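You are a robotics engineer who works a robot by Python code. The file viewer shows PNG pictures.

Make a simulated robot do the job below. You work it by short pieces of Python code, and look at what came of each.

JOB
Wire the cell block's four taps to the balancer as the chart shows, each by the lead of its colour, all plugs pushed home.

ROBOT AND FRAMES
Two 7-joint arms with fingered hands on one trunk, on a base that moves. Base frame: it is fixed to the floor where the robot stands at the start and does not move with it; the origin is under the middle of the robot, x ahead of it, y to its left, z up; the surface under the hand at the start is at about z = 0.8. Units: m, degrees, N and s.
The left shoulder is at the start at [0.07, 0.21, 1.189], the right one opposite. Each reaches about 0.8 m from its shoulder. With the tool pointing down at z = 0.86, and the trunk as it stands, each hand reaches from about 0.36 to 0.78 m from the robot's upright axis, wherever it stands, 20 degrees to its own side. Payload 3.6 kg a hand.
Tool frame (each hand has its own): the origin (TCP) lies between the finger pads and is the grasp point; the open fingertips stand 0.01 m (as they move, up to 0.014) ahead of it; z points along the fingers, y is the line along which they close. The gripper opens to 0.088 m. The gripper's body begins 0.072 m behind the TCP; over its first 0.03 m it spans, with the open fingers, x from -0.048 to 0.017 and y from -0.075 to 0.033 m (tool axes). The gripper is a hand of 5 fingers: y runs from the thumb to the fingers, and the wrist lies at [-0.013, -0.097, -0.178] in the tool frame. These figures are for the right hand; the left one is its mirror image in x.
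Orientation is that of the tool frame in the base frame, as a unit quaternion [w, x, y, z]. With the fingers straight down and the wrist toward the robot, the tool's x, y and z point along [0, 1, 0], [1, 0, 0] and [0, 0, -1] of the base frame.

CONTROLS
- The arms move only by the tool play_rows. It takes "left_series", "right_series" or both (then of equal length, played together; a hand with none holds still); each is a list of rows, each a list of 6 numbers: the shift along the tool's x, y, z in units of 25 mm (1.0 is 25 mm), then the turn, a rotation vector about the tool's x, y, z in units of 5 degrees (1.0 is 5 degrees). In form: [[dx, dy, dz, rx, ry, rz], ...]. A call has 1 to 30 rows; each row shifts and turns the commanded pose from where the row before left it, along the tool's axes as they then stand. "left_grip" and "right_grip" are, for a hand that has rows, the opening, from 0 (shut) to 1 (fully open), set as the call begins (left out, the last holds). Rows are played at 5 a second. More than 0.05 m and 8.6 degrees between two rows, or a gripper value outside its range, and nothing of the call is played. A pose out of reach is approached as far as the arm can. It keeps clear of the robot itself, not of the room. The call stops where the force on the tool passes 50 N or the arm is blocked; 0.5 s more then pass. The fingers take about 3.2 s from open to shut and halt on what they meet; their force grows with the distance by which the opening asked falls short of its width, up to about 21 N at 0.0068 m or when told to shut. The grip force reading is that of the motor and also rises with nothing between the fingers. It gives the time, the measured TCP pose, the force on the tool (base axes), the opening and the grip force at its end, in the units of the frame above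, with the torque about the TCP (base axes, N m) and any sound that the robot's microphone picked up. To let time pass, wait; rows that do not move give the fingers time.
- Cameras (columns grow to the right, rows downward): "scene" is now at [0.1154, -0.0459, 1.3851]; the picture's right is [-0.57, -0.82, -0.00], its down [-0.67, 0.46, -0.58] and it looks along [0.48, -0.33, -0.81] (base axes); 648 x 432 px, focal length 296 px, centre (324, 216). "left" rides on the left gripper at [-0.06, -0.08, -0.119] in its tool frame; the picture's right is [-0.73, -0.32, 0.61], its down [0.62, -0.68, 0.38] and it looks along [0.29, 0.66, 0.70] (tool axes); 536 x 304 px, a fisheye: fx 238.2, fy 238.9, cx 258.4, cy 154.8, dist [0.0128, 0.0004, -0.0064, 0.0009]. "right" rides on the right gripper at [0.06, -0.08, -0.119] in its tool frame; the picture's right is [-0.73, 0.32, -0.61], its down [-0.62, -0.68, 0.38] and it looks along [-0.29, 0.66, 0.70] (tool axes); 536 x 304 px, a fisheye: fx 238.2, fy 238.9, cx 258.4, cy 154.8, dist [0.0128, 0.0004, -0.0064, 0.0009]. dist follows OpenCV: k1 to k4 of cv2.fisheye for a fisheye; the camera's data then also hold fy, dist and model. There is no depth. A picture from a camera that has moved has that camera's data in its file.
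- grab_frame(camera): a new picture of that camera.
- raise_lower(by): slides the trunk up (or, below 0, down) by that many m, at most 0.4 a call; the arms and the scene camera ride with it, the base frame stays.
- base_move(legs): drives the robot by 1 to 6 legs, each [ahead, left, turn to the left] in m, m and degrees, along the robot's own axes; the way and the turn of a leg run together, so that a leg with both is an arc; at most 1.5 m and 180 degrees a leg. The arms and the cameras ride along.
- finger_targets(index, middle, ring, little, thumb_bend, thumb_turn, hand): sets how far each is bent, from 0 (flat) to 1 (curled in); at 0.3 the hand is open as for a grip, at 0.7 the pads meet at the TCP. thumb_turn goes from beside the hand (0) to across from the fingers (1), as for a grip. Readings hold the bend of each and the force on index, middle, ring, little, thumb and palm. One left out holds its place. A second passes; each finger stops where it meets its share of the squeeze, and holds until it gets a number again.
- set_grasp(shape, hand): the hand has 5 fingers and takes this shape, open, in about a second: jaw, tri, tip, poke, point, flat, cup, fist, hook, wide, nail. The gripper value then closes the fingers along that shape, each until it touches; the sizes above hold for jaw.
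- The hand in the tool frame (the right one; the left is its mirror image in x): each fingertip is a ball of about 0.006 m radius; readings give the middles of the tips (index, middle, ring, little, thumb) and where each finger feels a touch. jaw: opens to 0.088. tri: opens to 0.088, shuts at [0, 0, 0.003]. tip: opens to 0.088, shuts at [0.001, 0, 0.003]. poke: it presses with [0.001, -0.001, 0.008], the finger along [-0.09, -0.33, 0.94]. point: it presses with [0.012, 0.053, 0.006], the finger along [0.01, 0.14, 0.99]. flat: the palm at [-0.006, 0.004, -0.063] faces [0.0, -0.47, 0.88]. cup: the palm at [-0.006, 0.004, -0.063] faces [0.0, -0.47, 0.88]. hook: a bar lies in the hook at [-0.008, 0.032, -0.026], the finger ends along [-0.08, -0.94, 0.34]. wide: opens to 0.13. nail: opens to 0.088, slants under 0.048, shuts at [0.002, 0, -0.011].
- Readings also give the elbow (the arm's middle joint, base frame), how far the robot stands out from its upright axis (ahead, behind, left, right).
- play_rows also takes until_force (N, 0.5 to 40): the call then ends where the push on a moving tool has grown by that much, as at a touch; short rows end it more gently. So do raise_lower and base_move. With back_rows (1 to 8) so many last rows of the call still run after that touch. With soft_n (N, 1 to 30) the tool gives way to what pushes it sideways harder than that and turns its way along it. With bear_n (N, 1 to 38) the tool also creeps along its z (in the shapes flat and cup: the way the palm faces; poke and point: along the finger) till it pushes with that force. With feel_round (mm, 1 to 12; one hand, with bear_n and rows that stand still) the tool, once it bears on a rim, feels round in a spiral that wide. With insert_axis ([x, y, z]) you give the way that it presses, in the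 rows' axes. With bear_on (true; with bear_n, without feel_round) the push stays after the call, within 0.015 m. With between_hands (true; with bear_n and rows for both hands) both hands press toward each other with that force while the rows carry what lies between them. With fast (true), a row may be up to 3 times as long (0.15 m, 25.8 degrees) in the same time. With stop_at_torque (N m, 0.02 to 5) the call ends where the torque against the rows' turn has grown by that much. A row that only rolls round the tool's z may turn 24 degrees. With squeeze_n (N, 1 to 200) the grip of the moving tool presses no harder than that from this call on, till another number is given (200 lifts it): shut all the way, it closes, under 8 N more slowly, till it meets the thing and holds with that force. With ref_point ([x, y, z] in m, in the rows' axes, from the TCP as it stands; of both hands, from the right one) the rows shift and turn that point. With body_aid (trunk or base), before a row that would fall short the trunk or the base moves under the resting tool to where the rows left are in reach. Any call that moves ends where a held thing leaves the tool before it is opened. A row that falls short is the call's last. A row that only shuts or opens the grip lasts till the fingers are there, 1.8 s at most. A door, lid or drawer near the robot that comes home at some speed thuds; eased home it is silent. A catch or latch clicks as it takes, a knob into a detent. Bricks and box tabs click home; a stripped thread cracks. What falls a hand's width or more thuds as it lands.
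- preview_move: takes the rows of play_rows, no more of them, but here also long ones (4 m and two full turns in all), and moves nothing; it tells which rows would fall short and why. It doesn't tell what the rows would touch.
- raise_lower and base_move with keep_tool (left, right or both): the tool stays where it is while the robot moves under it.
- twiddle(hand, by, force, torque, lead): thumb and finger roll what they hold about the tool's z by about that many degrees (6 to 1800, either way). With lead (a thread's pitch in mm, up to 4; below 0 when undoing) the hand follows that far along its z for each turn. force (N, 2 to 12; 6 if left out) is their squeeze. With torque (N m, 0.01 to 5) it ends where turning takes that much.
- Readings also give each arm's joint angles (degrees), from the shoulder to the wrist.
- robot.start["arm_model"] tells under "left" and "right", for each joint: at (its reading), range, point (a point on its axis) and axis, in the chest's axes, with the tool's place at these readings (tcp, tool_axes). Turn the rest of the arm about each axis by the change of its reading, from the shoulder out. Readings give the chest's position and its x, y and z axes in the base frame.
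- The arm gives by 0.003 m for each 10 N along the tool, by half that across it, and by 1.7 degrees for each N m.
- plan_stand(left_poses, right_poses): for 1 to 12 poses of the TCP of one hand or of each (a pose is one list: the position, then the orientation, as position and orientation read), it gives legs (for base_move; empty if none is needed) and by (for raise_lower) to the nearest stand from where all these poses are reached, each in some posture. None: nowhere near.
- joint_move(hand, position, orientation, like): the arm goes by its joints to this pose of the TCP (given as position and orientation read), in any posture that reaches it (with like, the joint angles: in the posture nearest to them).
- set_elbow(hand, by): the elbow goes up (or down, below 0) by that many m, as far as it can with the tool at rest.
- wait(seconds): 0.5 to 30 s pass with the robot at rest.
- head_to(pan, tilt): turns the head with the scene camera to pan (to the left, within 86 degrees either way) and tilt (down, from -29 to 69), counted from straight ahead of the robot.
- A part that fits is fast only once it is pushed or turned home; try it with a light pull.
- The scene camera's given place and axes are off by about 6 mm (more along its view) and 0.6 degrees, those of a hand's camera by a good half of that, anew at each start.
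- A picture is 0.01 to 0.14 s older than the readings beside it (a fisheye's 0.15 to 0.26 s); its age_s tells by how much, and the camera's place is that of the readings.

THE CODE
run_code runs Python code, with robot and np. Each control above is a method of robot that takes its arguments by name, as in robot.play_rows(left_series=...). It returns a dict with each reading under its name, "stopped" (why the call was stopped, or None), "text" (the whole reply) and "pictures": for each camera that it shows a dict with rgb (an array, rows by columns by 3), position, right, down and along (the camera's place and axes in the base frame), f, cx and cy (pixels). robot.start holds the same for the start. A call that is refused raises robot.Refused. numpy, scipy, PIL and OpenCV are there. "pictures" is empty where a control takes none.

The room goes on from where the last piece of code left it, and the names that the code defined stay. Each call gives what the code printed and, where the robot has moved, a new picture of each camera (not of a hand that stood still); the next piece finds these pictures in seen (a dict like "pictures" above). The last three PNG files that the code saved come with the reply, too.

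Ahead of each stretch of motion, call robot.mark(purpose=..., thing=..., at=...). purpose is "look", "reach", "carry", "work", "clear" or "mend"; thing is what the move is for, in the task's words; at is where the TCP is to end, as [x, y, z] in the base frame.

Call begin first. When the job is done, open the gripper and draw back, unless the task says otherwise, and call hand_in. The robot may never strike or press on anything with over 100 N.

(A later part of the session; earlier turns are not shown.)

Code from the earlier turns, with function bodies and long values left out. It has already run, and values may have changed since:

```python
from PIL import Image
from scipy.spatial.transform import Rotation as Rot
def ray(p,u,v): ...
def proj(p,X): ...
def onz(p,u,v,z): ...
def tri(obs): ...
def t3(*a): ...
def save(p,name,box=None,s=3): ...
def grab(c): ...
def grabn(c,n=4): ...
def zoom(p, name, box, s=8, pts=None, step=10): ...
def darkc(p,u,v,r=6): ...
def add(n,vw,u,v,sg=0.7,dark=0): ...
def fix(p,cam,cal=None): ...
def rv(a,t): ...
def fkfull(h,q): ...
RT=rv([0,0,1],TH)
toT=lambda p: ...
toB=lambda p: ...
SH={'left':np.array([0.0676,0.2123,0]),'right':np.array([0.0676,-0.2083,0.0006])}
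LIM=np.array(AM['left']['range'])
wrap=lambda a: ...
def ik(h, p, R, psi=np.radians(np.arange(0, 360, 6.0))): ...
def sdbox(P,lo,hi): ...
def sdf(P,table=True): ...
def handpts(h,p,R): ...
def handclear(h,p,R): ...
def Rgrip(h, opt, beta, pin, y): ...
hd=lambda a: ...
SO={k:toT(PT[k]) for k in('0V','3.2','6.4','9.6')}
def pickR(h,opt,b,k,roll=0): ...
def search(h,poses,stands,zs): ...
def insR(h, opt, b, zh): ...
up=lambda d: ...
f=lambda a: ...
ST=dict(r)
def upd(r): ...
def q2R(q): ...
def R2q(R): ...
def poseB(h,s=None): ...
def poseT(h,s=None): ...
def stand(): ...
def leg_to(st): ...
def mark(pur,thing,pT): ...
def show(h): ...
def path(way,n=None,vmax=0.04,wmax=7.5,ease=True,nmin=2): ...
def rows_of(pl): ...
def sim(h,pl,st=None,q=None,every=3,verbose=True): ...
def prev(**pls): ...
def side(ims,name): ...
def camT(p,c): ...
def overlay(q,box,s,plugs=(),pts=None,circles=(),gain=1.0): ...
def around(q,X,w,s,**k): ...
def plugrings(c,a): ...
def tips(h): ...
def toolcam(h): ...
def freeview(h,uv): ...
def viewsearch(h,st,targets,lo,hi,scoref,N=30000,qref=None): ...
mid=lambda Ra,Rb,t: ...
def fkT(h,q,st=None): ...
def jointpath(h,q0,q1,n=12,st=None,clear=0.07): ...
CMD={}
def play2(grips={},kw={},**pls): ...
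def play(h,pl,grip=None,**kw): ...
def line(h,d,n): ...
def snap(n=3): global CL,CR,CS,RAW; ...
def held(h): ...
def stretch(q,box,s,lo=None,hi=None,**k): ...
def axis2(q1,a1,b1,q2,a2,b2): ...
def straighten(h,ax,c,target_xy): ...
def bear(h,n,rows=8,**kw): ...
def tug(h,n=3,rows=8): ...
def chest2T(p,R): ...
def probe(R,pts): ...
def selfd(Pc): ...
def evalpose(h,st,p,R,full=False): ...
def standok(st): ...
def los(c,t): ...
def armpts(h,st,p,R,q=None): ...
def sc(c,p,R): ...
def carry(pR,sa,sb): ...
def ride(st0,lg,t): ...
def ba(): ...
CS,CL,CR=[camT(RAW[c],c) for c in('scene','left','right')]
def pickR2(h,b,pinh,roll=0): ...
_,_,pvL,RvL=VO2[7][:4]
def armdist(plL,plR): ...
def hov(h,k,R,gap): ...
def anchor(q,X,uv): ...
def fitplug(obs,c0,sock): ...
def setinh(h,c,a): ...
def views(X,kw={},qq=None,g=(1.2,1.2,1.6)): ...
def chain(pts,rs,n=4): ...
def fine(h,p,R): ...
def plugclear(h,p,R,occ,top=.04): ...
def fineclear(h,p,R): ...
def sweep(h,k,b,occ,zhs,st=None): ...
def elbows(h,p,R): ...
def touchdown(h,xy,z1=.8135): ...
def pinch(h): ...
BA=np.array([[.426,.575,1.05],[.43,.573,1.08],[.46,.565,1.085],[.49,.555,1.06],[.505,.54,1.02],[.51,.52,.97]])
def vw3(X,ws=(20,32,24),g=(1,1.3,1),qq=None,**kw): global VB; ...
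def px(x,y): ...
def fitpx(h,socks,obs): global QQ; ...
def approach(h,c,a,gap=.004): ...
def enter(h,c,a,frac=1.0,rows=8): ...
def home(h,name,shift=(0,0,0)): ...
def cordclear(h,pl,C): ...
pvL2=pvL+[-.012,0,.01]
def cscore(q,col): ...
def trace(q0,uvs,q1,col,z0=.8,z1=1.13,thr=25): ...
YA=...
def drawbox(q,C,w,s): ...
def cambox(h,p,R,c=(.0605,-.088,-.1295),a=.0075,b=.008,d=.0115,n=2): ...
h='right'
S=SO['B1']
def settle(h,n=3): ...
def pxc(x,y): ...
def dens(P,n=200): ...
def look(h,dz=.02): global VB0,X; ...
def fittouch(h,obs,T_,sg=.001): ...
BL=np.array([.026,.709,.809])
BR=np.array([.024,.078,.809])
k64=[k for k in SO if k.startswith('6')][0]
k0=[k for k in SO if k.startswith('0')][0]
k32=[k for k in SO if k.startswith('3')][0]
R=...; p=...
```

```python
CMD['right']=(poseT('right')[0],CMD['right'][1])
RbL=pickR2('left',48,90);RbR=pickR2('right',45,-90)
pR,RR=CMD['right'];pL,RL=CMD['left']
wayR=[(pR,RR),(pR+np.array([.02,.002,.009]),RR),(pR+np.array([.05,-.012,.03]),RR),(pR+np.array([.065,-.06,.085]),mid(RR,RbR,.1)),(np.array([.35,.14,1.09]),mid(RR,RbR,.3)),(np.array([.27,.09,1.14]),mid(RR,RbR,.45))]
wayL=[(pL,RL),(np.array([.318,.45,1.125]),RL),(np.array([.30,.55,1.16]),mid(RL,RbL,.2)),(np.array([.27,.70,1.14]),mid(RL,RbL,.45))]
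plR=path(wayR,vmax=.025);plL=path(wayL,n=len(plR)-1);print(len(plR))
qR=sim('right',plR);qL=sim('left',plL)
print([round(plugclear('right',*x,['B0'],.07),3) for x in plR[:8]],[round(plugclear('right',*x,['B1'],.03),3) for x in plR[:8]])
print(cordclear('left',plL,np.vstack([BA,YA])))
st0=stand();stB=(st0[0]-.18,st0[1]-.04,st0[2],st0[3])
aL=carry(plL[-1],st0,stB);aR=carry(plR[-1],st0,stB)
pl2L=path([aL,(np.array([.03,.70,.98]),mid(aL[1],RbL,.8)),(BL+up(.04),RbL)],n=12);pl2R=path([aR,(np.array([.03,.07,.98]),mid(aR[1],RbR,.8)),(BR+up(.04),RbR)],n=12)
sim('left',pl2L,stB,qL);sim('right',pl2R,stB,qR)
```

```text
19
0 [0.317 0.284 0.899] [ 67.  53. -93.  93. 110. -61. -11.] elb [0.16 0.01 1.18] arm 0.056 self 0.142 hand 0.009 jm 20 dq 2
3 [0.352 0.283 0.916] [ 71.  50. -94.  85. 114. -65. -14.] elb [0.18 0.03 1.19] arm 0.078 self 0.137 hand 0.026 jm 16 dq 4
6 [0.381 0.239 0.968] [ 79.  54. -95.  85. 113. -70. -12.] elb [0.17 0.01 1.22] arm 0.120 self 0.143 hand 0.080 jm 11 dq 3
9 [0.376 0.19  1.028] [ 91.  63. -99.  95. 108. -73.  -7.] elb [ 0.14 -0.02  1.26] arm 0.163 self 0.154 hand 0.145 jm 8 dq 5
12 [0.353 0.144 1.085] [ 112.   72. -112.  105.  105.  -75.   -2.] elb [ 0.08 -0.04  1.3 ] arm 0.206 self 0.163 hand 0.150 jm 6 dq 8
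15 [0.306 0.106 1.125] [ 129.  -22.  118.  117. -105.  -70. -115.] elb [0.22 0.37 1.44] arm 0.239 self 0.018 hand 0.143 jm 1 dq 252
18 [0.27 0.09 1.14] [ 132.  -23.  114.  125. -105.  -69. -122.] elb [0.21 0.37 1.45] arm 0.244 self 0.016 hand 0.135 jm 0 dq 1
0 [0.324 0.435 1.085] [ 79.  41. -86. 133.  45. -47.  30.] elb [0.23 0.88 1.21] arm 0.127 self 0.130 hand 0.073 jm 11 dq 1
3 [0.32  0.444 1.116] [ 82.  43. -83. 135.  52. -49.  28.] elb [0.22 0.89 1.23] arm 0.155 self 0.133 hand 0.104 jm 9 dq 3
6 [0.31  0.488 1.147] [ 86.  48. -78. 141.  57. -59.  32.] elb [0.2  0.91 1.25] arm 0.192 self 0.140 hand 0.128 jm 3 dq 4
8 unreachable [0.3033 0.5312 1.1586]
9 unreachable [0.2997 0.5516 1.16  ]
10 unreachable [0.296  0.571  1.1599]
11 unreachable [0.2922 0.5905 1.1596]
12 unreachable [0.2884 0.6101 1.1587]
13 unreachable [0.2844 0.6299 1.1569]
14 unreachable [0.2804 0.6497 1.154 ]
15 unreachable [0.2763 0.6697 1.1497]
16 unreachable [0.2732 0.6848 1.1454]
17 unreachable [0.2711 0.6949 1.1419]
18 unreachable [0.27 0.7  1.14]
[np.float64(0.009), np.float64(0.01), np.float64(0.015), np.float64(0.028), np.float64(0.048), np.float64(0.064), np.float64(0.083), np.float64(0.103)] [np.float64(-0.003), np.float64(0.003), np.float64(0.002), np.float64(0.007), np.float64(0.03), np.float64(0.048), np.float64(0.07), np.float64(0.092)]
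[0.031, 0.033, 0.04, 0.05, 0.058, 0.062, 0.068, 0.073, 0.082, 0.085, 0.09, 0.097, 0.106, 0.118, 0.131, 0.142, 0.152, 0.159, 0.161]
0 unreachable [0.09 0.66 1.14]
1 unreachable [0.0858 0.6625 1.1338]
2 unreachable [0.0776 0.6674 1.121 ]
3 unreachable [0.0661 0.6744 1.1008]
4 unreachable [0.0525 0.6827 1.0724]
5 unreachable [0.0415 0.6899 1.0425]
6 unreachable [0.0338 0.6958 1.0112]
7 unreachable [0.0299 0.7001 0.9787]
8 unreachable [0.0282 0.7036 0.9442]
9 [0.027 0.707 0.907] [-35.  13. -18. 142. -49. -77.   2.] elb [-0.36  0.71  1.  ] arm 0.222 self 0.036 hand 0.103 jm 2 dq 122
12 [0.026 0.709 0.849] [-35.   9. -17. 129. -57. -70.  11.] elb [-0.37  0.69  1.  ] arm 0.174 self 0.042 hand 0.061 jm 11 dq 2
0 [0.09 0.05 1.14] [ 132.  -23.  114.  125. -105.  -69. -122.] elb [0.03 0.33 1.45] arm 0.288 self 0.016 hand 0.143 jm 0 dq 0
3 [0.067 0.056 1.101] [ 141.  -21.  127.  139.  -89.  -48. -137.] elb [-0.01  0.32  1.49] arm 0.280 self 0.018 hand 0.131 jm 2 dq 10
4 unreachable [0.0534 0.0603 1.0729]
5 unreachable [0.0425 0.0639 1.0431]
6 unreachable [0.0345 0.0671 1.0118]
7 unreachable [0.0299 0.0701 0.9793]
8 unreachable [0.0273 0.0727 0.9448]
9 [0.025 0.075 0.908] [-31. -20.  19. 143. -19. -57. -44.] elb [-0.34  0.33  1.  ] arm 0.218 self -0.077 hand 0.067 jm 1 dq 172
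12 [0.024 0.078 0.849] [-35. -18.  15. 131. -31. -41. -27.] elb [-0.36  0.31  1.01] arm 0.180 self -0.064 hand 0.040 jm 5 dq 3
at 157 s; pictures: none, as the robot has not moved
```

```python
RhR=insR('right','C',40,105);RhL=insR('left','C',40,-95)
print(RL[:,2],np.degrees(np.arctan2(RL[1,2],RL[0,2])))
phR=np.array([.385,.17,1.125]);phL=np.array([.385,.58,1.14])
wayR=[(pR,RR),(pR+np.array([.02,.003,.009]),RR),(pR+np.array([.05,-.004,.03]),RR),(pR+np.array([.07,-.05,.085]),mid(RR,RhR,.25)),(phR,RhR)]
wayL=[(pL,RL),(np.array([.335,.45,1.12]),RL),(phL,RhL)]
plR=path(wayR,vmax=.025);plL=path(wayL,n=len(plR)-1);print(len(plR))
qR=sim('right',plR);qL=sim('left',plL)
print(cordclear('left',plL,np.vstack([BA,YA])))
stB=(st0[0]-.28,st0[1]-.05,st0[2],st0[3])
aL=carry(plL[-1],st0,stB);aR=carry(plR[-1],st0,stB)
pl2L=path([aL,(np.array([.07,.66,.98]),mid(aL[1],RbL,.55)),(BL+up(.04),RbL)],n=15);pl2R=path([aR,(np.array([.07,.075,.98]),mid(aR[1],RbR,.55)),(BR+up(.04),RbR)],n=15)
sim('left',pl2L,stB,qL,every=2);sim('right',pl2R,stB,qR,every=2)
```

```text
[ 0.3033 -0.2205 -0.927 ] -36.01319445940231
15
0 [0.317 0.284 0.899] [ 67.  53. -93.  93. 110. -61. -11.] elb [0.16 0.01 1.18] arm 0.056 self 0.142 hand 0.009 jm 20 dq 2
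3 [0.353 0.286 0.917] [ 71.  49. -94.  85. 114. -65. -13.] elb [0.18 0.03 1.19] arm 0.078 self 0.136 hand 0.027 jm 16 dq 4
6 [0.386 0.244 0.972] [ 76.  55. -93.  82. 123. -67. -16.] elb [0.16 0.01 1.21] arm 0.117 self 0.145 hand 0.082 jm 14 dq 4
9 [0.387 0.204 1.037] [ 80.  69. -92.  90. 133. -60. -13.] elb [ 0.1  -0.03  1.24] arm 0.155 self 0.161 hand 0.147 jm 21 dq 5
12 [0.386 0.176 1.105] [  95.   81. -103.   97.  143.  -51.   -9.] elb [ 0.04 -0.05  1.26] arm 0.188 self 0.170 hand 0.163 jm 21 dq 7
14 [0.385 0.17  1.125] [ 108.   84. -115.  100.  145.  -49.   -7.] elb [ 0.02 -0.05  1.27] arm 0.197 self 0.171 hand 0.168 jm 19 dq 6
0 [0.324 0.435 1.085] [ 79.  41. -86. 133.  45. -47.  30.] elb [0.23 0.88 1.21] arm 0.127 self 0.130 hand 0.073 jm 11 dq 1
3 [0.34  0.459 1.123] [ 82.  46. -82. 132.  58. -46.  27.] elb [0.21 0.9  1.23] arm 0.168 self 0.137 hand 0.116 jm 12 dq 3
6 [0.361 0.502 1.133] [ 81.  55. -80. 129.  66. -40.  39.] elb [0.17 0.93 1.23] arm 0.194 self 0.149 hand 0.139 jm 15 dq 4
9 [0.377 0.541 1.138] [ 78.  62. -77. 127.  73. -37.  53.] elb [0.14 0.96 1.23] arm 0.215 self 0.157 hand 0.132 jm 17 dq 5
12 [0.385 0.573 1.14 ] [ 73.  68. -73. 127.  76. -36.  68.] elb [0.11 0.97 1.22] arm 0.229 self 0.164 hand 0.120 jm 17 dq 5
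14 [0.385 0.58  1.14 ] [ 71.  69. -72. 127.  77. -36.  73.] elb [0.1  0.97 1.22] arm 0.232 self 0.165 hand 0.117 jm 17 dq 2
[0.031, 0.035, 0.049, 0.048, 0.047, 0.049, 0.05, 0.054, 0.06, 0.066, 0.068, 0.063, 0.06, 0.06, 0.059]
0 [0.105 0.53  1.14 ] [ 71.  69. -72. 127.  77. -36.  73.] elb [-0.18  0.92  1.22] arm 0.271 self 0.165 hand 0.090 jm 17 dq 0
2 [0.102 0.549 1.122] [ 69.  71. -70. 128.  75. -40.  71.] elb [-0.19  0.93  1.22] arm 0.275 self 0.167 hand 0.084 jm 16 dq 3
4 [0.094 0.589 1.079] [ 63.  73. -66. 129.  67. -50.  66.] elb [-0.2   0.93  1.22] arm 0.280 self 0.168 hand 0.087 jm 15 dq 6
6 [0.083 0.629 1.031] [ 54.  72. -63. 132.  53. -62.  64.] elb [-0.21  0.93  1.2 ] arm 0.274 self 0.168 hand 0.094 jm 12 dq 7
8 [0.071 0.659 0.982] [ 49.  69. -66. 133.  37. -74.  64.] elb [-0.2   0.92  1.18] arm 0.258 self 0.165 hand 0.095 jm 7 dq 9
10 [0.056 0.682 0.934] [  81.   62. -115.  132.   24.  -80.   79.] elb [-0.14  0.91  1.23] arm 0.232 self 0.157 hand 0.094 jm 1 dq 45
11 [0.048 0.692 0.91 ] [ 101.   44. -147.  130.   25.  -80.  100.] elb [-0.06  0.84  1.29] arm 0.212 self 0.135 hand 0.093 jm 0 dq 32
12 [0.04  0.7   0.885] [-11.  12. -12. 126. -30. -81.   0.] elb [-0.35  0.69  0.95] arm 0.204 self 0.050 hand 0.092 jm 0 dq 135
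14 [0.028 0.708 0.855] [-16.   8. -13. 119. -45. -73.   2.] elb [-0.37  0.67  0.96] arm 0.175 self 0.040 hand 0.069 jm 8 dq 6
15 [0.026 0.709 0.849] [-16.   8. -14. 117. -48. -72.   4.] elb [-0.37  0.67  0.96] arm 0.169 self 0.041 hand 0.061 jm 9 dq 3
0 [0.105 0.12  1.125] [ 108.   84. -115.  100.  145.  -49.   -7.] elb [-0.26 -0.1   1.27] arm 0.291 self 0.171 hand 0.094 jm 19 dq 0
2 [0.102 0.112 1.109] [ 112.   85. -119.  102.  137.  -47.   -4.] elb [-0.26 -0.1   1.27] arm 0.293 self 0.172 hand 0.096 jm 27 dq 5
4 [0.094 0.095 1.072] [ 119.   87. -127.  108.  116.  -44.    6.] elb [-0.27 -0.1   1.27] arm 0.291 self 0.172 hand 0.103 jm 20 dq 13
6 [0.083 0.081 1.028] [ 85.  89. -96. 116.  87. -44.  22.] elb [-0.28 -0.1   1.26] arm 0.281 self 0.173 hand 0.098 jm 28 dq 31
7 [0.077 0.077 1.005] [ 46.  88. -60. 120.  71. -46.  32.] elb [-0.28 -0.1   1.25] arm 0.272 self 0.173 hand 0.093 jm 24 dq 38
8 [0.071 0.075 0.982] [ 39.  86. -56. 124.  55. -51.  41.] elb [-0.27 -0.1   1.24] arm 0.261 self 0.172 hand 0.087 jm 20 dq 16
10 [0.056 0.075 0.935] [ 42.  79. -69. 128.  27. -65.  54.] elb [-0.25 -0.1   1.21] arm 0.234 self 0.169 hand 0.070 jm 16 dq 13
12 [0.038 0.076 0.887] [  71.   67. -117.  126.    9.  -80.   72.] elb [-0.17 -0.08  1.21] arm 0.202 self 0.159 hand 0.053 jm 1 dq 39
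13 [0.031 0.077 0.868] [-11.  39. -20. 123. -18. -81.  21.] elb [-0.33  0.02  1.01] arm 0.198 self 0.112 hand 0.047 jm 0 dq 97
14 [0.026 0.078 0.855] [-13.  34. -19. 120. -26. -79.  19.] elb [-0.35  0.04  1.  ] arm 0.184 self 0.101 hand 0.043 jm 2 dq 8
15 [0.024 0.078 0.849] [-12.  33. -21. 119. -29. -79.  20.] elb [-0.34  0.04  1.  ] arm 0.178 self 0.101 hand 0.040 jm 2 dq 3
at 157 s; pictures: none, as the robot has not moved
```

```python
def marg(h,st,pl,lo=-95,hi=-45):
    m=[]
    for p,R in pl:
        o=evalpose(h,st,p,R,True)
        if o is None: return -99
        Q,E,cl,sc_,jm,s=o;ok=(Q[:,2]>lo)&(Q[:,2]<hi)&(Q[:,1]>0)
        if not ok.any(): return -50
        m.append(jm[ok].max())
    return round(float(min(m)))
for dX in (-.16,-.2,-.24,-.28):
    row=[]
    for z in (1.31,1.35,1.39):
        stB=(st0[0]+dX,st0[1]-.05,0,z)
        aL=carry(plL[-1],st0,stB);aR=carry(plR[-1],st0,stB);aL[0][2]=1.18;aR[0][2]=1.16
        pl2L=path([aL,(np.array([.08,.69,.99]),mid(aL[1],RbL,.55)),(BL+up(.04),RbL)],n=12)+[(BL,RbL)];pl2R=path([aR,(np.array([.08,.06,.99]),mid(aR[1],RbR,.55)),(BR+up(.04),RbR)],n=12)+[(BR,RbR)]
        row.append((marg('left',stB,pl2L),marg('right',stB,pl2R)))
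    print(dX,row)
for z in (1.258,1.31,1.35,1.39):
    st=(st0[0],st0[1],0,z)
    print(z,[ (round(float(e[0]),3),None if e[1] is None else e[1].round(0).tolist()) for e in (evalpose('right',st,SO['B2']+up(.017),insR('right','C',45,130)),evalpose('left',st,SO['6.4']+up(.017),insR('left','C',48,-62)),evalpose('left',st,pvL2,RvL))],
      evalpose('right',st,np.array([.571,.158,.809]),pickR2('right',42,-90))[0],evalpose('left',st,np.array([.572,.787,.809]),pickR2('left',42,90))[0])
```

```text
-0.16 [(-99, -50), (-50, -50), (-50, -50)]
-0.2 [(-50, -50), (-50, -50), (0, -50)]
-0.24 [(-50, -50), (-50, -50), (2, 7)]
-0.28 [(-50, -50), (-50, 3), (3, 10)]
1.258 [(0.073, [43.0, 63.0, -72.0, 86.0, 136.0, -51.0, -38.0]), (0.04, [90.0, 36.0, -113.0, 123.0, 20.0, -68.0, 154.0]), (0.035, [48.0, 31.0, -54.0, 132.0, 47.0, -68.0, 7.0])] 0.048721009196501394 0.04248086779002647
1.31 [(0.067, [39.0, 57.0, -72.0, 76.0, 137.0, -52.0, -46.0]), (0.044, [83.0, 34.0, -115.0, 118.0, 11.0, -66.0, 157.0]), (0.042, [36.0, 30.0, -52.0, 130.0, 41.0, -64.0, -1.0])] -1 -1
1.35 [(0.061, [37.0, 51.0, -72.0, 67.0, 139.0, -54.0, -52.0]), (0.05, [73.0, 34.0, -111.0, 113.0, 5.0, -64.0, 154.0]), (0.051, [27.0, 28.0, -49.0, 127.0, 38.0, -62.0, -9.0])] -1 -1
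1.39 [(0.055, [36.0, 45.0, -73.0, 54.0, 141.0, -57.0, -59.0]), (0.063, [30.0, 31.0, -64.0, 108.0, -5.0, -60.0, 117.0]), (0.064, [19.0, 25.0, -46.0, 123.0, 36.0, -58.0, -17.0])] -1 -1
at 157 s; pictures: none, as the robot has not moved
```

```python
RbL=pickR2('left',45,90)
phR=np.array([.40,.16,1.02])
wayR=[(pR,RR),(pR+np.array([.02,.003,.009]),RR),(pR+np.array([.05,-.004,.03]),RR),(pR+np.array([.075,-.05,.072]),mid(RR,RhR,.25)),(phR,RhR)]
plR=path(wayR,vmax=.02);qR=sim('right',plR)
stB=(st0[0]-.31,.39,st0[2],st0[3]+.135)
aL=carry(CMD['left'],st0,stB);aR=carry(plR[-1],st0,stB)
pl2L=path([aL,(np.array([.06,.56,1.13]),mid(RhL,RbL,.15)),(np.array([.06,.69,.99]),mid(RhL,RbL,.55)),(BL+up(.04),RbL)],n=20);pl2R=path([aR,(np.array([.07,.06,.99]),mid(aR[1],RbR,.55)),(BR+up(.04),RbR)],n=20)
sim('left',pl2L+[(BL,RbL)],stB,every=2);sim('right',pl2R+[(BR,RbR)],stB,qR,every=2)
print(max(np.degrees(Rot.from_matrix(a_[1].T@b_[1]).magnitude()) for a_,b_ in zip(pl2L,pl2L[1:])))
```

```text
0 [0.317 0.284 0.899] [ 67.  53. -93.  93. 110. -61. -11.] elb [0.16 0.01 1.18] arm 0.056 self 0.142 hand 0.009 jm 20 dq 2
3 [0.345 0.287 0.913] [ 70.  50. -94.  87. 113. -64. -13.] elb [0.18 0.03 1.19] arm 0.074 self 0.137 hand 0.022 jm 17 dq 3
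6 [0.383 0.261 0.951] [ 74.  52. -93.  81. 120. -67. -16.] elb [0.18 0.02 1.2 ] arm 0.103 self 0.140 hand 0.061 jm 14 dq 3
9 [0.396 0.214 0.987] [ 73.  63. -89.  83. 130. -61. -18.] elb [ 0.13 -0.02  1.21] arm 0.129 self 0.154 hand 0.097 jm 20 dq 5
12 [0.4   0.172 1.014] [ 59.  74. -76.  88. 141. -50. -19.] elb [ 0.07 -0.04  1.21] arm 0.147 self 0.166 hand 0.121 jm 23 dq 5
14 [0.4  0.16 1.02] [ 52.  77. -68.  89. 144. -47. -20.] elb [ 0.05 -0.04  1.21] arm 0.150 self 0.168 hand 0.125 jm 20 dq 3
0 [0.014 0.356 1.22 ] [ 79.  41. -86. 133.  45. -47.  30.] elb [-0.08  0.8   1.35] arm 0.346 self 0.130 hand 0.237 jm 11 dq 1
2 [0.021 0.371 1.219] [ 78.  44. -86. 133.  46. -46.  34.] elb [-0.09  0.81  1.35] arm 0.344 self 0.134 hand 0.229 jm 11 dq 3
4 [0.035 0.409 1.209] [ 75.  51. -84. 132.  47. -44.  44.] elb [-0.12  0.84  1.34] arm 0.335 self 0.143 hand 0.207 jm 12 dq 5
6 [0.048 0.457 1.189] [ 67.  59. -80. 131.  49. -41.  53.] elb [-0.17  0.87  1.33] arm 0.325 self 0.153 hand 0.177 jm 13 dq 4
8 [0.057 0.509 1.161] [ 54.  66. -70. 128.  53. -39.  59.] elb [-0.21  0.89  1.32] arm 0.321 self 0.162 hand 0.147 jm 16 dq 7
10 [0.06  0.565 1.127] [ 50.  73. -70. 124.  57. -33.  66.] elb [-0.24  0.9   1.33] arm 0.325 self 0.168 hand 0.128 jm 20 dq 8
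12 [0.06  0.64  1.063] [ 34.  73. -58. 120.  45. -43.  58.] elb [-0.26  0.9   1.31] arm 0.321 self 0.169 hand 0.131 jm 24 dq 9
14 [0.06  0.691 0.987] [ 29.  67. -62. 113.  24. -51.  59.] elb [-0.26  0.89  1.28] arm 0.290 self 0.162 hand 0.127 jm 30 dq 12
16 [0.051 0.703 0.924] [ 33.  57. -77. 105.   4. -64.  66.] elb [-0.22  0.86  1.24] arm 0.245 self 0.148 hand 0.110 jm 17 dq 9
18 [0.034 0.708 0.871] [ 33.  46. -88.  92.  -8. -76.  70.] elb [-0.2   0.82  1.2 ] arm 0.207 self 0.129 hand 0.089 jm 5 dq 6
20 [0.026 0.709 0.849] [ 33.  40. -92.  85. -11. -81.  71.] elb [-0.19  0.8   1.19] arm 0.191 self 0.117 hand 0.063 jm 0 dq 3
21 [0.026 0.709 0.809] [ 31.  34. -92.  73. -14. -75.  74.] elb [-0.19  0.77  1.16] arm 0.159 self 0.104 hand 0.023 jm 6 dq 12
0 [0.09  0.081 1.155] [ 52.  77. -68.  89. 144. -47. -20.] elb [-0.26 -0.12  1.35] arm 0.342 self 0.168 hand 0.143 jm 20 dq 0
2 [0.09  0.077 1.142] [ 50.  77. -67.  91. 138. -45. -17.] elb [-0.26 -0.12  1.35] arm 0.340 self 0.168 hand 0.140 jm 26 dq 4
4 [0.088 0.071 1.112] [ 46.  77. -65.  94. 123. -40. -10.] elb [-0.27 -0.12  1.34] arm 0.332 self 0.168 hand 0.137 jm 41 dq 9
6 [0.084 0.065 1.077] [ 42.  77. -62.  99. 100. -35.   4.] elb [-0.27 -0.12  1.34] arm 0.319 self 0.168 hand 0.130 jm 45 dq 12
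8 [0.079 0.062 1.041] [ 38.  75. -63. 103.  73. -35.  23.] elb [-0.27 -0.12  1.33] arm 0.301 self 0.166 hand 0.119 jm 41 dq 14
10 [0.073 0.06  1.005] [ 37.  72. -67. 106.  46. -39.  41.] elb [-0.26 -0.12  1.31] arm 0.281 self 0.163 hand 0.106 jm 38 dq 13
12 [0.066 0.06  0.969] [ 38.  67. -74. 106.  25. -47.  54.] elb [-0.24 -0.11  1.29] arm 0.258 self 0.158 hand 0.091 jm 34 dq 10
14 [0.055 0.063 0.933] [ 39.  60. -82. 104.   9. -58.  63.] elb [-0.22 -0.09  1.27] arm 0.234 self 0.150 hand 0.076 jm 23 dq 7
16 [0.043 0.069 0.896] [ 40.  52. -91.  98.  -1. -69.  70.] elb [-0.2  -0.06  1.24] arm 0.211 self 0.136 hand 0.060 jm 12 dq 6
18 [0.03  0.075 0.863] [ 39.  43. -98.  89.  -6. -78.  74.] elb [-0.18 -0.03  1.21] arm 0.192 self 0.120 hand 0.046 jm 3 dq 4
20 [0.024 0.078 0.849] [ 29.  39. -86.  84. -15. -80.  67.] elb [-0.2  -0.01  1.17] arm 0.188 self 0.111 hand 0.040 jm 1 dq 14
21 [0.024 0.078 0.809] [ 27.  34. -86.  72. -17. -74.  71.] elb [-0.2   0.02  1.16] arm 0.160 self 0.098 hand 0.023 jm 7 dq 12
9.340693434276966
at 157 s; pictures: none, as the robot has not moved
```

```python
def q6at(h,st,p,R,q3=-80):
    o=evalpose(h,st,p,R,True)
    if o is None: return None
    Q=o[0];j=np.abs(Q[:,2]-q3).argmin();return (int(Q[j,2]),int(Q[j,3]),int(Q[j,5]))
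for dX in (-.22,-.26,-.30,-.34):
  for z in (1.35,1.40):
    st=(st0[0]+dX,.39,0,z)
    print(dX,z,[[q6at('left',st,BL+up(d),pickR2('left',b,90)) for d in (0,.04)] for b in (45,50,55)], q6at('left',st,np.array([.06,.69,.99]),mid(RhL,RbL,.55)),q6at('left',st,np.array([.1,.66,1.2]),RhL))
```

```text
-0.22 1.35 [[(-54, 97, -79), (-44, 107, -80)], [(-46, 94, -78), (-38, 104, -79)], [(-45, 91, -79), (-37, 101, -80)]] (-100, 134, -51) (-92, 124, -32)
-0.22 1.4 [[(-78, 83, -79), (-62, 94, -80)], [(-69, 80, -80), (-53, 91, -80)], [(-60, 76, -79), (-45, 88, -78)]] (-85, 126, -49) (-97, 122, -25)
-0.26 1.35 [[(-61, 92, -79), (-45, 102, -79)], [(-52, 89, -78), (-43, 99, -80)], [(-49, 86, -79), (-36, 96, -77)]] (-85, 127, -51) (-70, 117, -32)
-0.26 1.4 [[(-78, 78, -76), (-69, 90, -80)], [(-82, 74, -80), (-59, 87, -80)], [(-71, 70, -80), (-50, 83, -78)]] (-80, 120, -48) (-2, 114, -29)
-0.3 1.35 [[(-76, 86, -79), (-52, 96, -79)], [(-65, 83, -80), (-43, 94, -78)], [(-55, 80, -79), (-41, 91, -78)]] (-75, 120, -52) (-55, 109, -36)
-0.3 1.4 [[(-78, 72, -72), (-77, 84, -78)], [(-81, 68, -76), (-73, 81, -80)], [(-77, 63, -78), (-62, 77, -80)]] (-73, 113, -48) (-72, 106, -30)
-0.34 1.35 [[(-77, 79, -75), (-68, 90, -80)], [(-79, 76, -79), (-57, 87, -80)], [(-68, 73, -79), (-47, 84, -78)]] (-84, 112, -50) (-76, 100, -38)
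-0.34 1.4 [[(-78, 64, -68), (-77, 77, -74)], [(-80, 59, -71), (-79, 73, -78)], [(-82, 54, -74), (-75, 69, -79)]] (-81, 105, -46) (-86, 97, -31)
at 157 s; pictures: none, as the robot has not moved
```

```python
if prev(right=plR):
    mark('clear','yellow plug in B1',phR)
    play('right',plR)
snap(3)
side(vw3(SO['B1']+up(.03),ws=(40,53,80)),'a.png')
```

```text
every row is in reach
right T [0.3984 0.1613 1.018 ] F [-0.2, -0.4, -0.3] M [0.0, -0.01, 0.01] open 0.025 gf 0.1 ff [0.0, 0.1, 0.1, 0.0, 0.0, 0.1] q [55.3, 77.6, -73.0, 90.6, 145.5, -45.5, -20.8] elb [ 0.066 -0.036  1.215] stopped None t 160.2
at 160 s; pictures: scene, right, a.png
```

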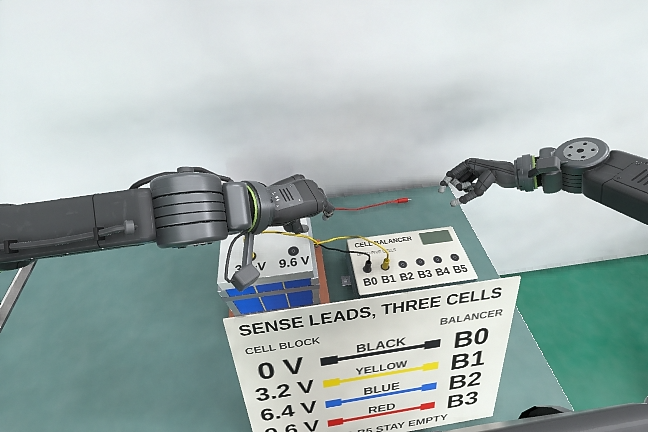

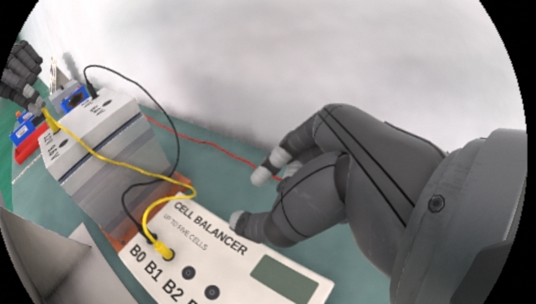

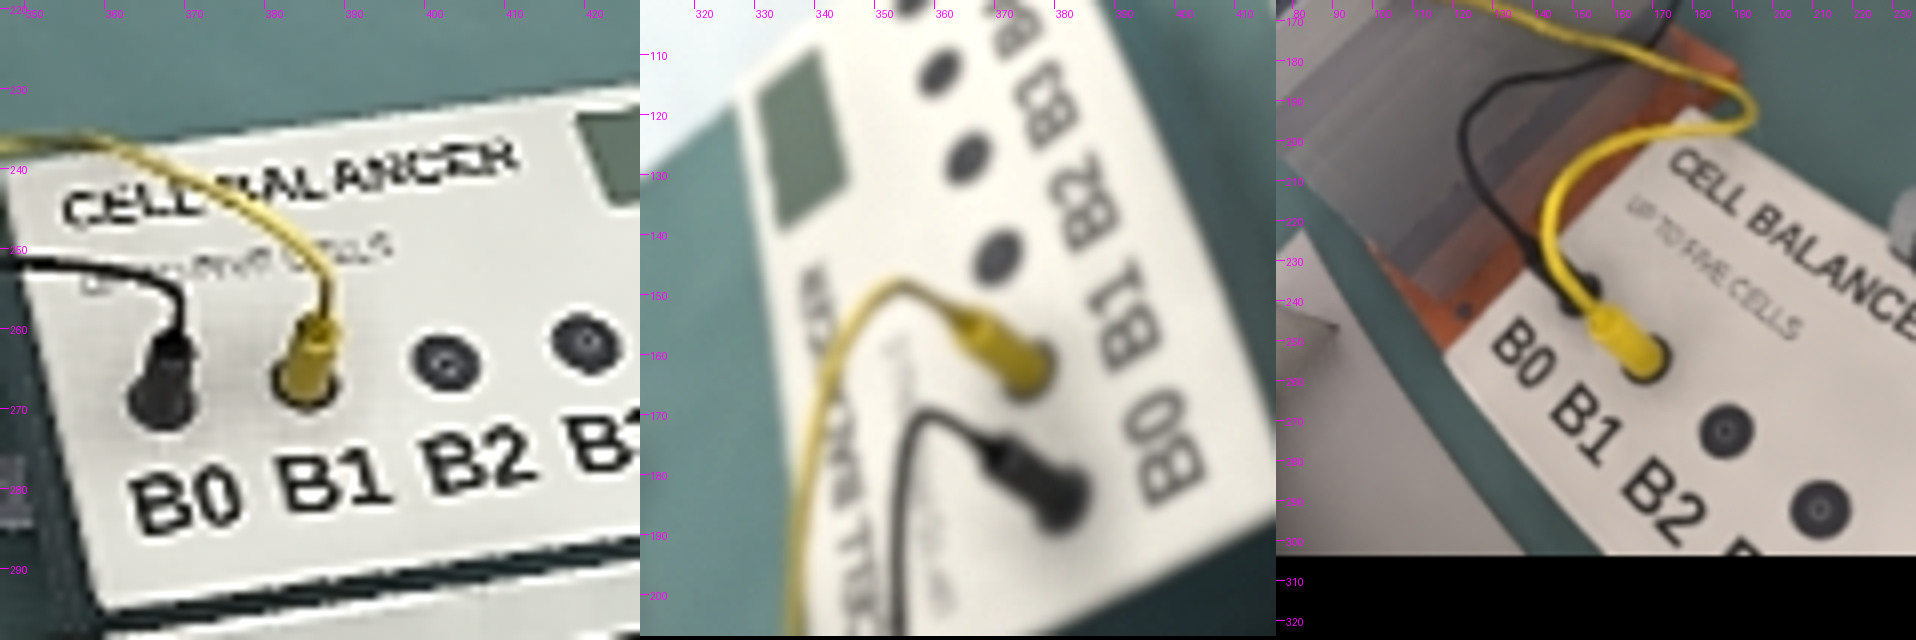

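```python
print(toT([0,0,0]),np.degrees(np.arctan2(RT[0,1],RT[0,0])),stand(),ST['trunk travel left (down, up)'])
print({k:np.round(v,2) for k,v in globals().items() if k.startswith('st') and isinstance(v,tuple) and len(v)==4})
Image.fromarray(CL['rgb']).resize((1072,608)).save('a.png')
Image.fromarray(robot.start['pictures']['scene']['rgb']).resize((1296,864)).save('b.png')
```

```text
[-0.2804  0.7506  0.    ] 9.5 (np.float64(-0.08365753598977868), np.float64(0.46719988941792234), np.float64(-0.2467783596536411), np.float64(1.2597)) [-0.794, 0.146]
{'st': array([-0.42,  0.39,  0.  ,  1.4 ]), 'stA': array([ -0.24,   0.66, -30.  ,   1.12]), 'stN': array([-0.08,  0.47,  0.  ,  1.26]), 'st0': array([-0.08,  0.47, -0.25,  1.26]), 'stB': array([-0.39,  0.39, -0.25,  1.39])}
at 160 s; pictures: a.png, b.png
```

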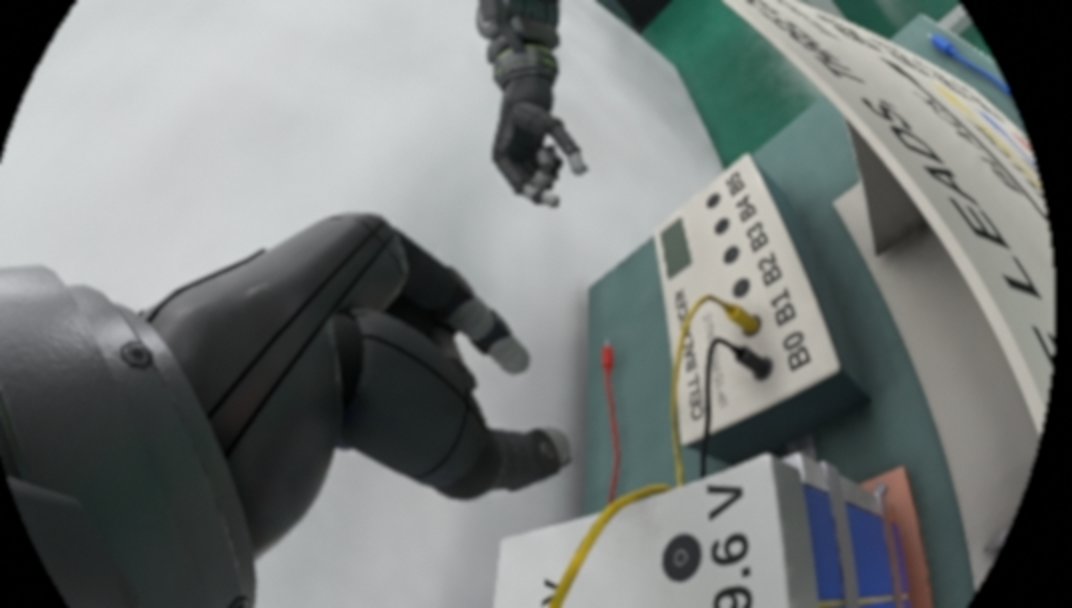

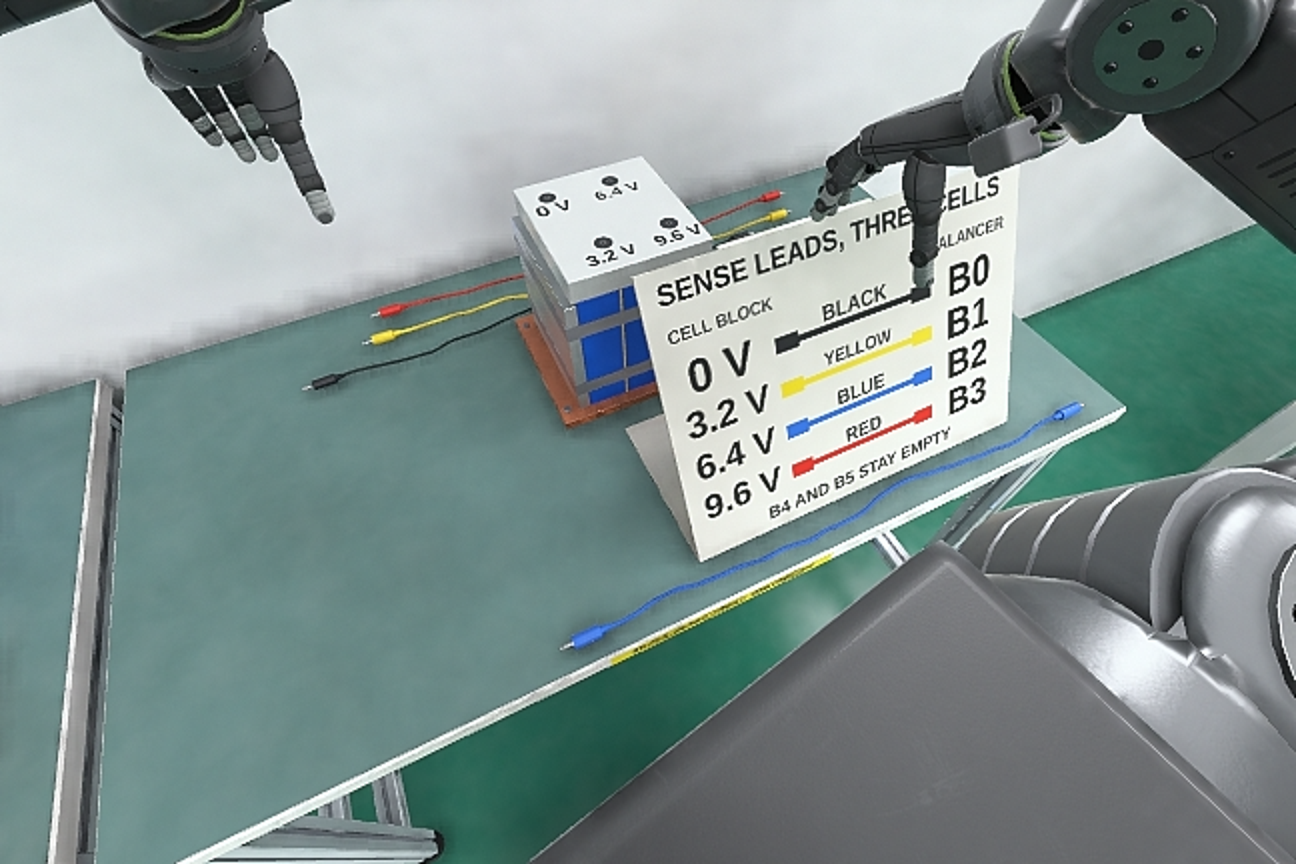

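```python
mark('reach','blue lead, both plugs',BR)
upd(robot.raise_lower(by=0.138));print(ST['stopped'],stand(),poseT('right')[0],poseT('left')[0])
if poseT('right')[0][2]>1.14:
    lg=leg_to((-.40,.39,0));print(lg)
    r=upd(robot.base_move(legs=[lg]));print(ST['stopped'],stand())
for hh in('left','right'):CMD[hh]=poseT(hh);show(hh)
snap(4)
Image.fromarray(CS['rgb']).resize((1296,864),Image.LANCZOS).save('a.png')
side([around(CS,np.r_[B[:2],.806],20,16,plugs=[(np.r_[B[:2],.806],hd(d))]) for B,d in((BL,90),(BR,-90))],'b.png')
```

```text
None (np.float64(-0.08262213610984591), np.float64(0.46767732746483026), np.float64(-0.25242494165378176), np.float64(1.3945)) [0.397  0.1594 1.1555] [0.3235 0.434  1.221 ]
[-0.3172062411217499, -0.07837632913670022, 0.25242494165378176]
None (np.float64(-0.3993193473928924), np.float64(0.3910564010442925), np.float64(-0.0847790924533688), np.float64(1.3949))
left T [0.0074 0.3582 1.2223] F [-0.6, -0.2, 0.2] M [-0.02, 0.02, -0.01] open 0.0241 gf 0.1 ff [0.1, 0.1, 0.0, 0.0, 0.0, 0.0] q [78.7, 41.2, -85.7, 133.2, 45.7, -47.2, 29.9] elb [-0.09   0.784  1.349] stopped None t 165.4
right T [0.0818 0.0839 1.1563] F [-0.3, -1.0, -0.6] M [-0.01, -0.01, -0.01] open 0.025 gf 0.0 ff [0.0, 0.0, 0.0, 0.0, 0.1, 0.1] q [56.5, 77.9, -74.2, 90.8, 145.9, -45.5, -20.9] elb [-0.253 -0.113  1.35 ] stopped None t 165.4
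at 165 s; pictures: scene, right, left, a.png, b.png
```

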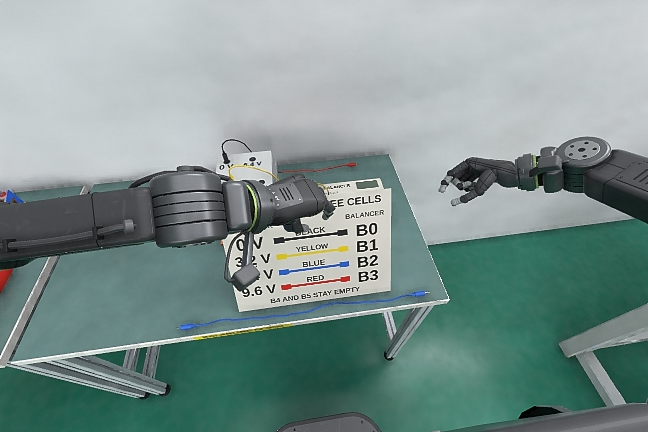

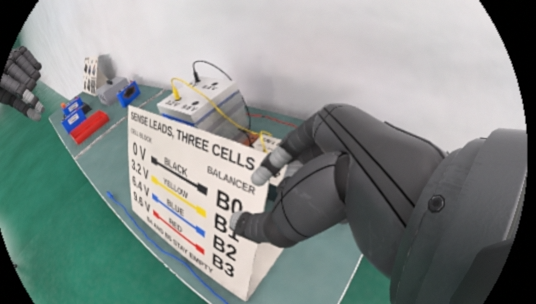

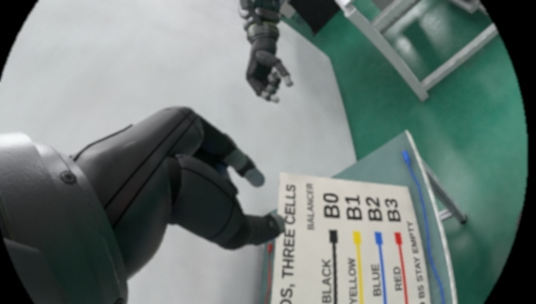

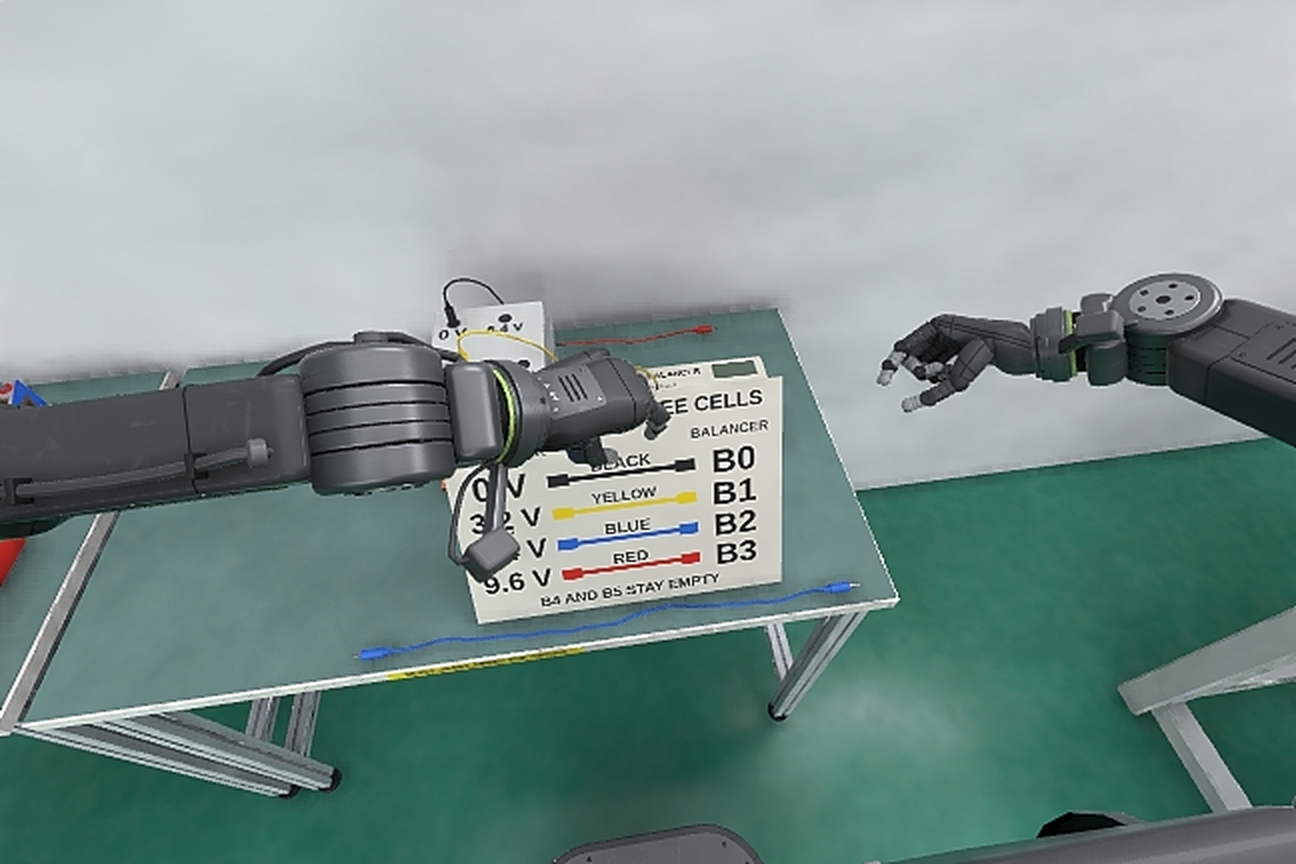

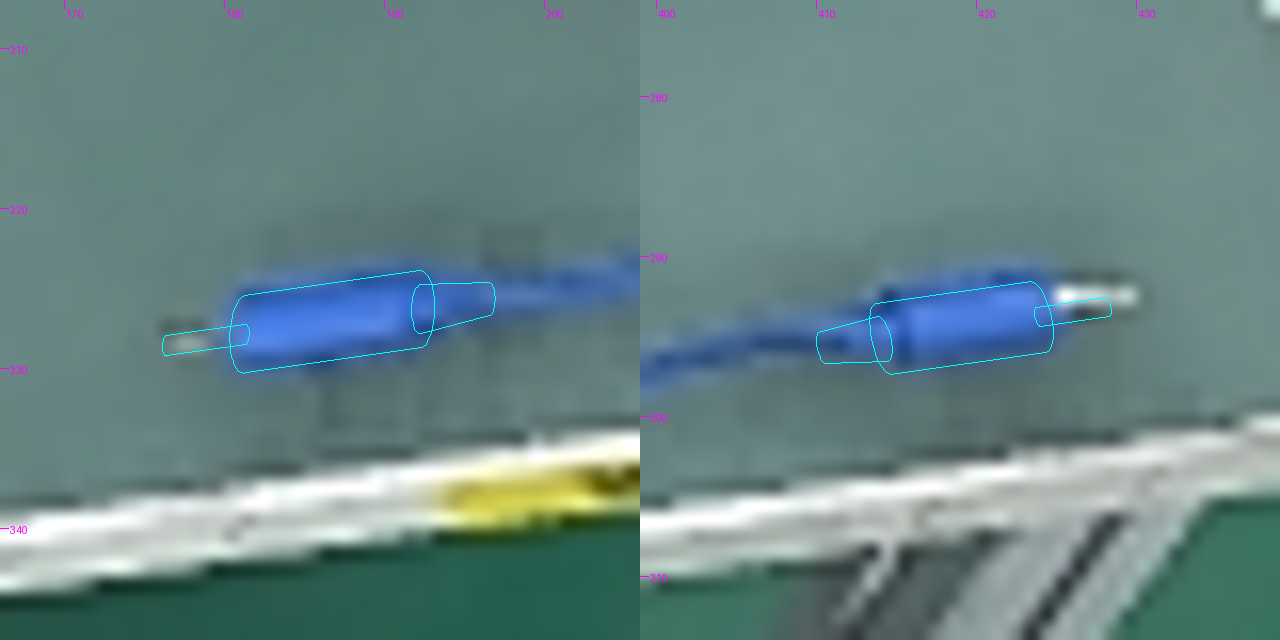

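```python
bL=onz(CS,186.5,326.9,.806);bR=onz(CS,420.0,293.7,.806);print(bL,bR)
RbL=pickR2('left',45,90);RbR=pickR2('right',43,-90)
hL=np.r_[bL[0],bL[1]-.004,.835];hR=np.r_[bR[0],bR[1]+.004,.835]
aL,aR=CMD['left'],CMD['right']
pl2L=path([aL,(np.array([.06,.56,1.13]),mid(RhL,RbL,.15)),(np.array([.06,.69,.99]),mid(RhL,RbL,.55)),(hL+up(.04),mid(RhL,RbL,.92)),(hL,RbL)],n=24)
pl2R=path([aR,(np.array([.07,.06,.99]),mid(aR[1],RbR,.55)),(hR+up(.04),mid(aR[1],RbR,.92)),(hR,RbR)],n=24)
sim('left',pl2L,every=4);sim('right',pl2R,every=4)
for pl in(pl2L,pl2R):print(max(np.degrees(Rot.from_matrix(a_[1].T@b_[1]).magnitude()) for a_,b_ in zip(pl,pl[1:])),max(np.linalg.norm(a_[0]-b_[0]) for a_,b_ in zip(pl,pl[1:])))
if prev(left=pl2L+[(hL-up(.027),RbL)],right=pl2R+[(hR-up(.027),RbR)]):
    mark('reach','blue lead, both plugs',hR)
    play2({},left=pl2L,right=pl2R)
    snap(6)
    side([around(CL,bL,40,10,plugs=[(bL,hd(90))],pts=tips('left')[[0,4]]),around(CR,bR,40,10,plugs=[(bR,hd(-90))],pts=tips('right')[[0,4]])],'a.png')
    side([around(CS,bL,25,14,plugs=[(bL,hd(90))],pts=tips('left')[[0,4]]),around(CS,bR,25,14,plugs=[(bR,hd(-90))],pts=tips('right')[[0,4]])],'b.png')
```

```text
[0.0267 0.7099 0.806 ] [0.0259 0.0746 0.806 ]
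0 [0.007 0.358 1.222] [ 79.  41. -86. 133.  46. -47.  30.] elb [-0.09  0.8   1.35] arm 0.352 self 0.130 hand 0.243 jm 11 dq 1
4 [0.027 0.4   1.215] [ 76.  49. -84. 132.  47. -44.  42.] elb [-0.12  0.83  1.34] arm 0.342 self 0.141 hand 0.218 jm 12 dq 4
8 [0.051 0.478 1.18 ] [ 64.  61. -77. 129.  51. -40.  55.] elb [-0.19  0.88  1.33] arm 0.325 self 0.156 hand 0.166 jm 15 dq 4
12 [0.06  0.565 1.127] [ 38.  69. -56. 122.  59. -38.  61.] elb [-0.25  0.9   1.3 ] arm 0.324 self 0.165 hand 0.128 jm 22 dq 7
16 [0.06  0.68  1.013] [ 21.  66. -47. 113.  34. -50.  51.] elb [-0.28  0.89  1.27] arm 0.305 self 0.161 hand 0.132 jm 31 dq 9
20 [0.035 0.704 0.916] [ 26.  54. -70. 104.  -2. -69.  62.] elb [-0.24  0.85  1.22] arm 0.248 self 0.143 hand 0.113 jm 12 dq 8
24 [0.027 0.706 0.835] [ 29.  37. -86.  79. -15. -77.  68.] elb [-0.21  0.78  1.17] arm 0.180 self 0.109 hand 0.049 jm 4 dq 4
0 [0.082 0.084 1.156] [ 50.  77. -67.  90. 144. -47. -20.] elb [-0.27 -0.12  1.35] arm 0.345 self 0.168 hand 0.146 jm 20 dq 7
4 [0.081 0.074 1.121] [ 46.  77. -64.  93. 128. -41. -13.] elb [-0.27 -0.12  1.34] arm 0.338 self 0.168 hand 0.141 jm 36 dq 7
8 [0.078 0.064 1.063] [ 40.  76. -62. 100.  92. -34.   9.] elb [-0.27 -0.12  1.33] arm 0.316 self 0.167 hand 0.129 jm 44 dq 10
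12 [0.072 0.06  1.005] [ 38.  71. -67. 104.  49. -38.  39.] elb [-0.26 -0.11  1.31] arm 0.283 self 0.163 hand 0.107 jm 40 dq 10
16 [0.054 0.066 0.95 ] [ 38.  64. -78. 106.  16. -53.  60.] elb [-0.24 -0.1   1.28] arm 0.250 self 0.154 hand 0.085 jm 28 dq 7
20 [0.027 0.078 0.89 ] [ 40.  51. -93.  98.  -3. -72.  72.] elb [-0.2  -0.05  1.24] arm 0.218 self 0.134 hand 0.062 jm 9 dq 4
24 [0.026 0.079 0.835] [  38.   37. -100.   80.   -8.  -77.   76.] elb [-0.18 -0.    1.19] arm 0.179 self 0.108 hand 0.035 jm 4 dq 2
7.538201921243172 0.04401787598437451
4.467907731117549 0.018697455998388967
every row is in reach
left T [0.0253 0.7066 0.8354] F [-0.2, -0.9, 0.9] M [0.0, -0.02, 0.04] open 0.0241 gf 0.1 ff [0.0, 0.0, 0.0, 0.1, 0.1, 0.0] q [35.7, 37.1, -96.6, 79.6, -9.6, -78.6, 74.0] elb [-0.182  0.765  1.183] stopped None t 170.9
right T [0.0236 0.0804 0.8349] F [-0.1, -1.0, 0.1] M [0.01, 0.0, 0.02] open 0.025 gf 0.1 ff [0.0, 0.0, 0.0, 0.0, 0.0, 0.0] q [36.3, 37.7, -97.3, 80.8, -8.9, -77.6, 75.0] elb [-0.182  0.018  1.182] stopped None t 170.9
at 171 s; pictures: scene, right, left, a.png, b.png
```

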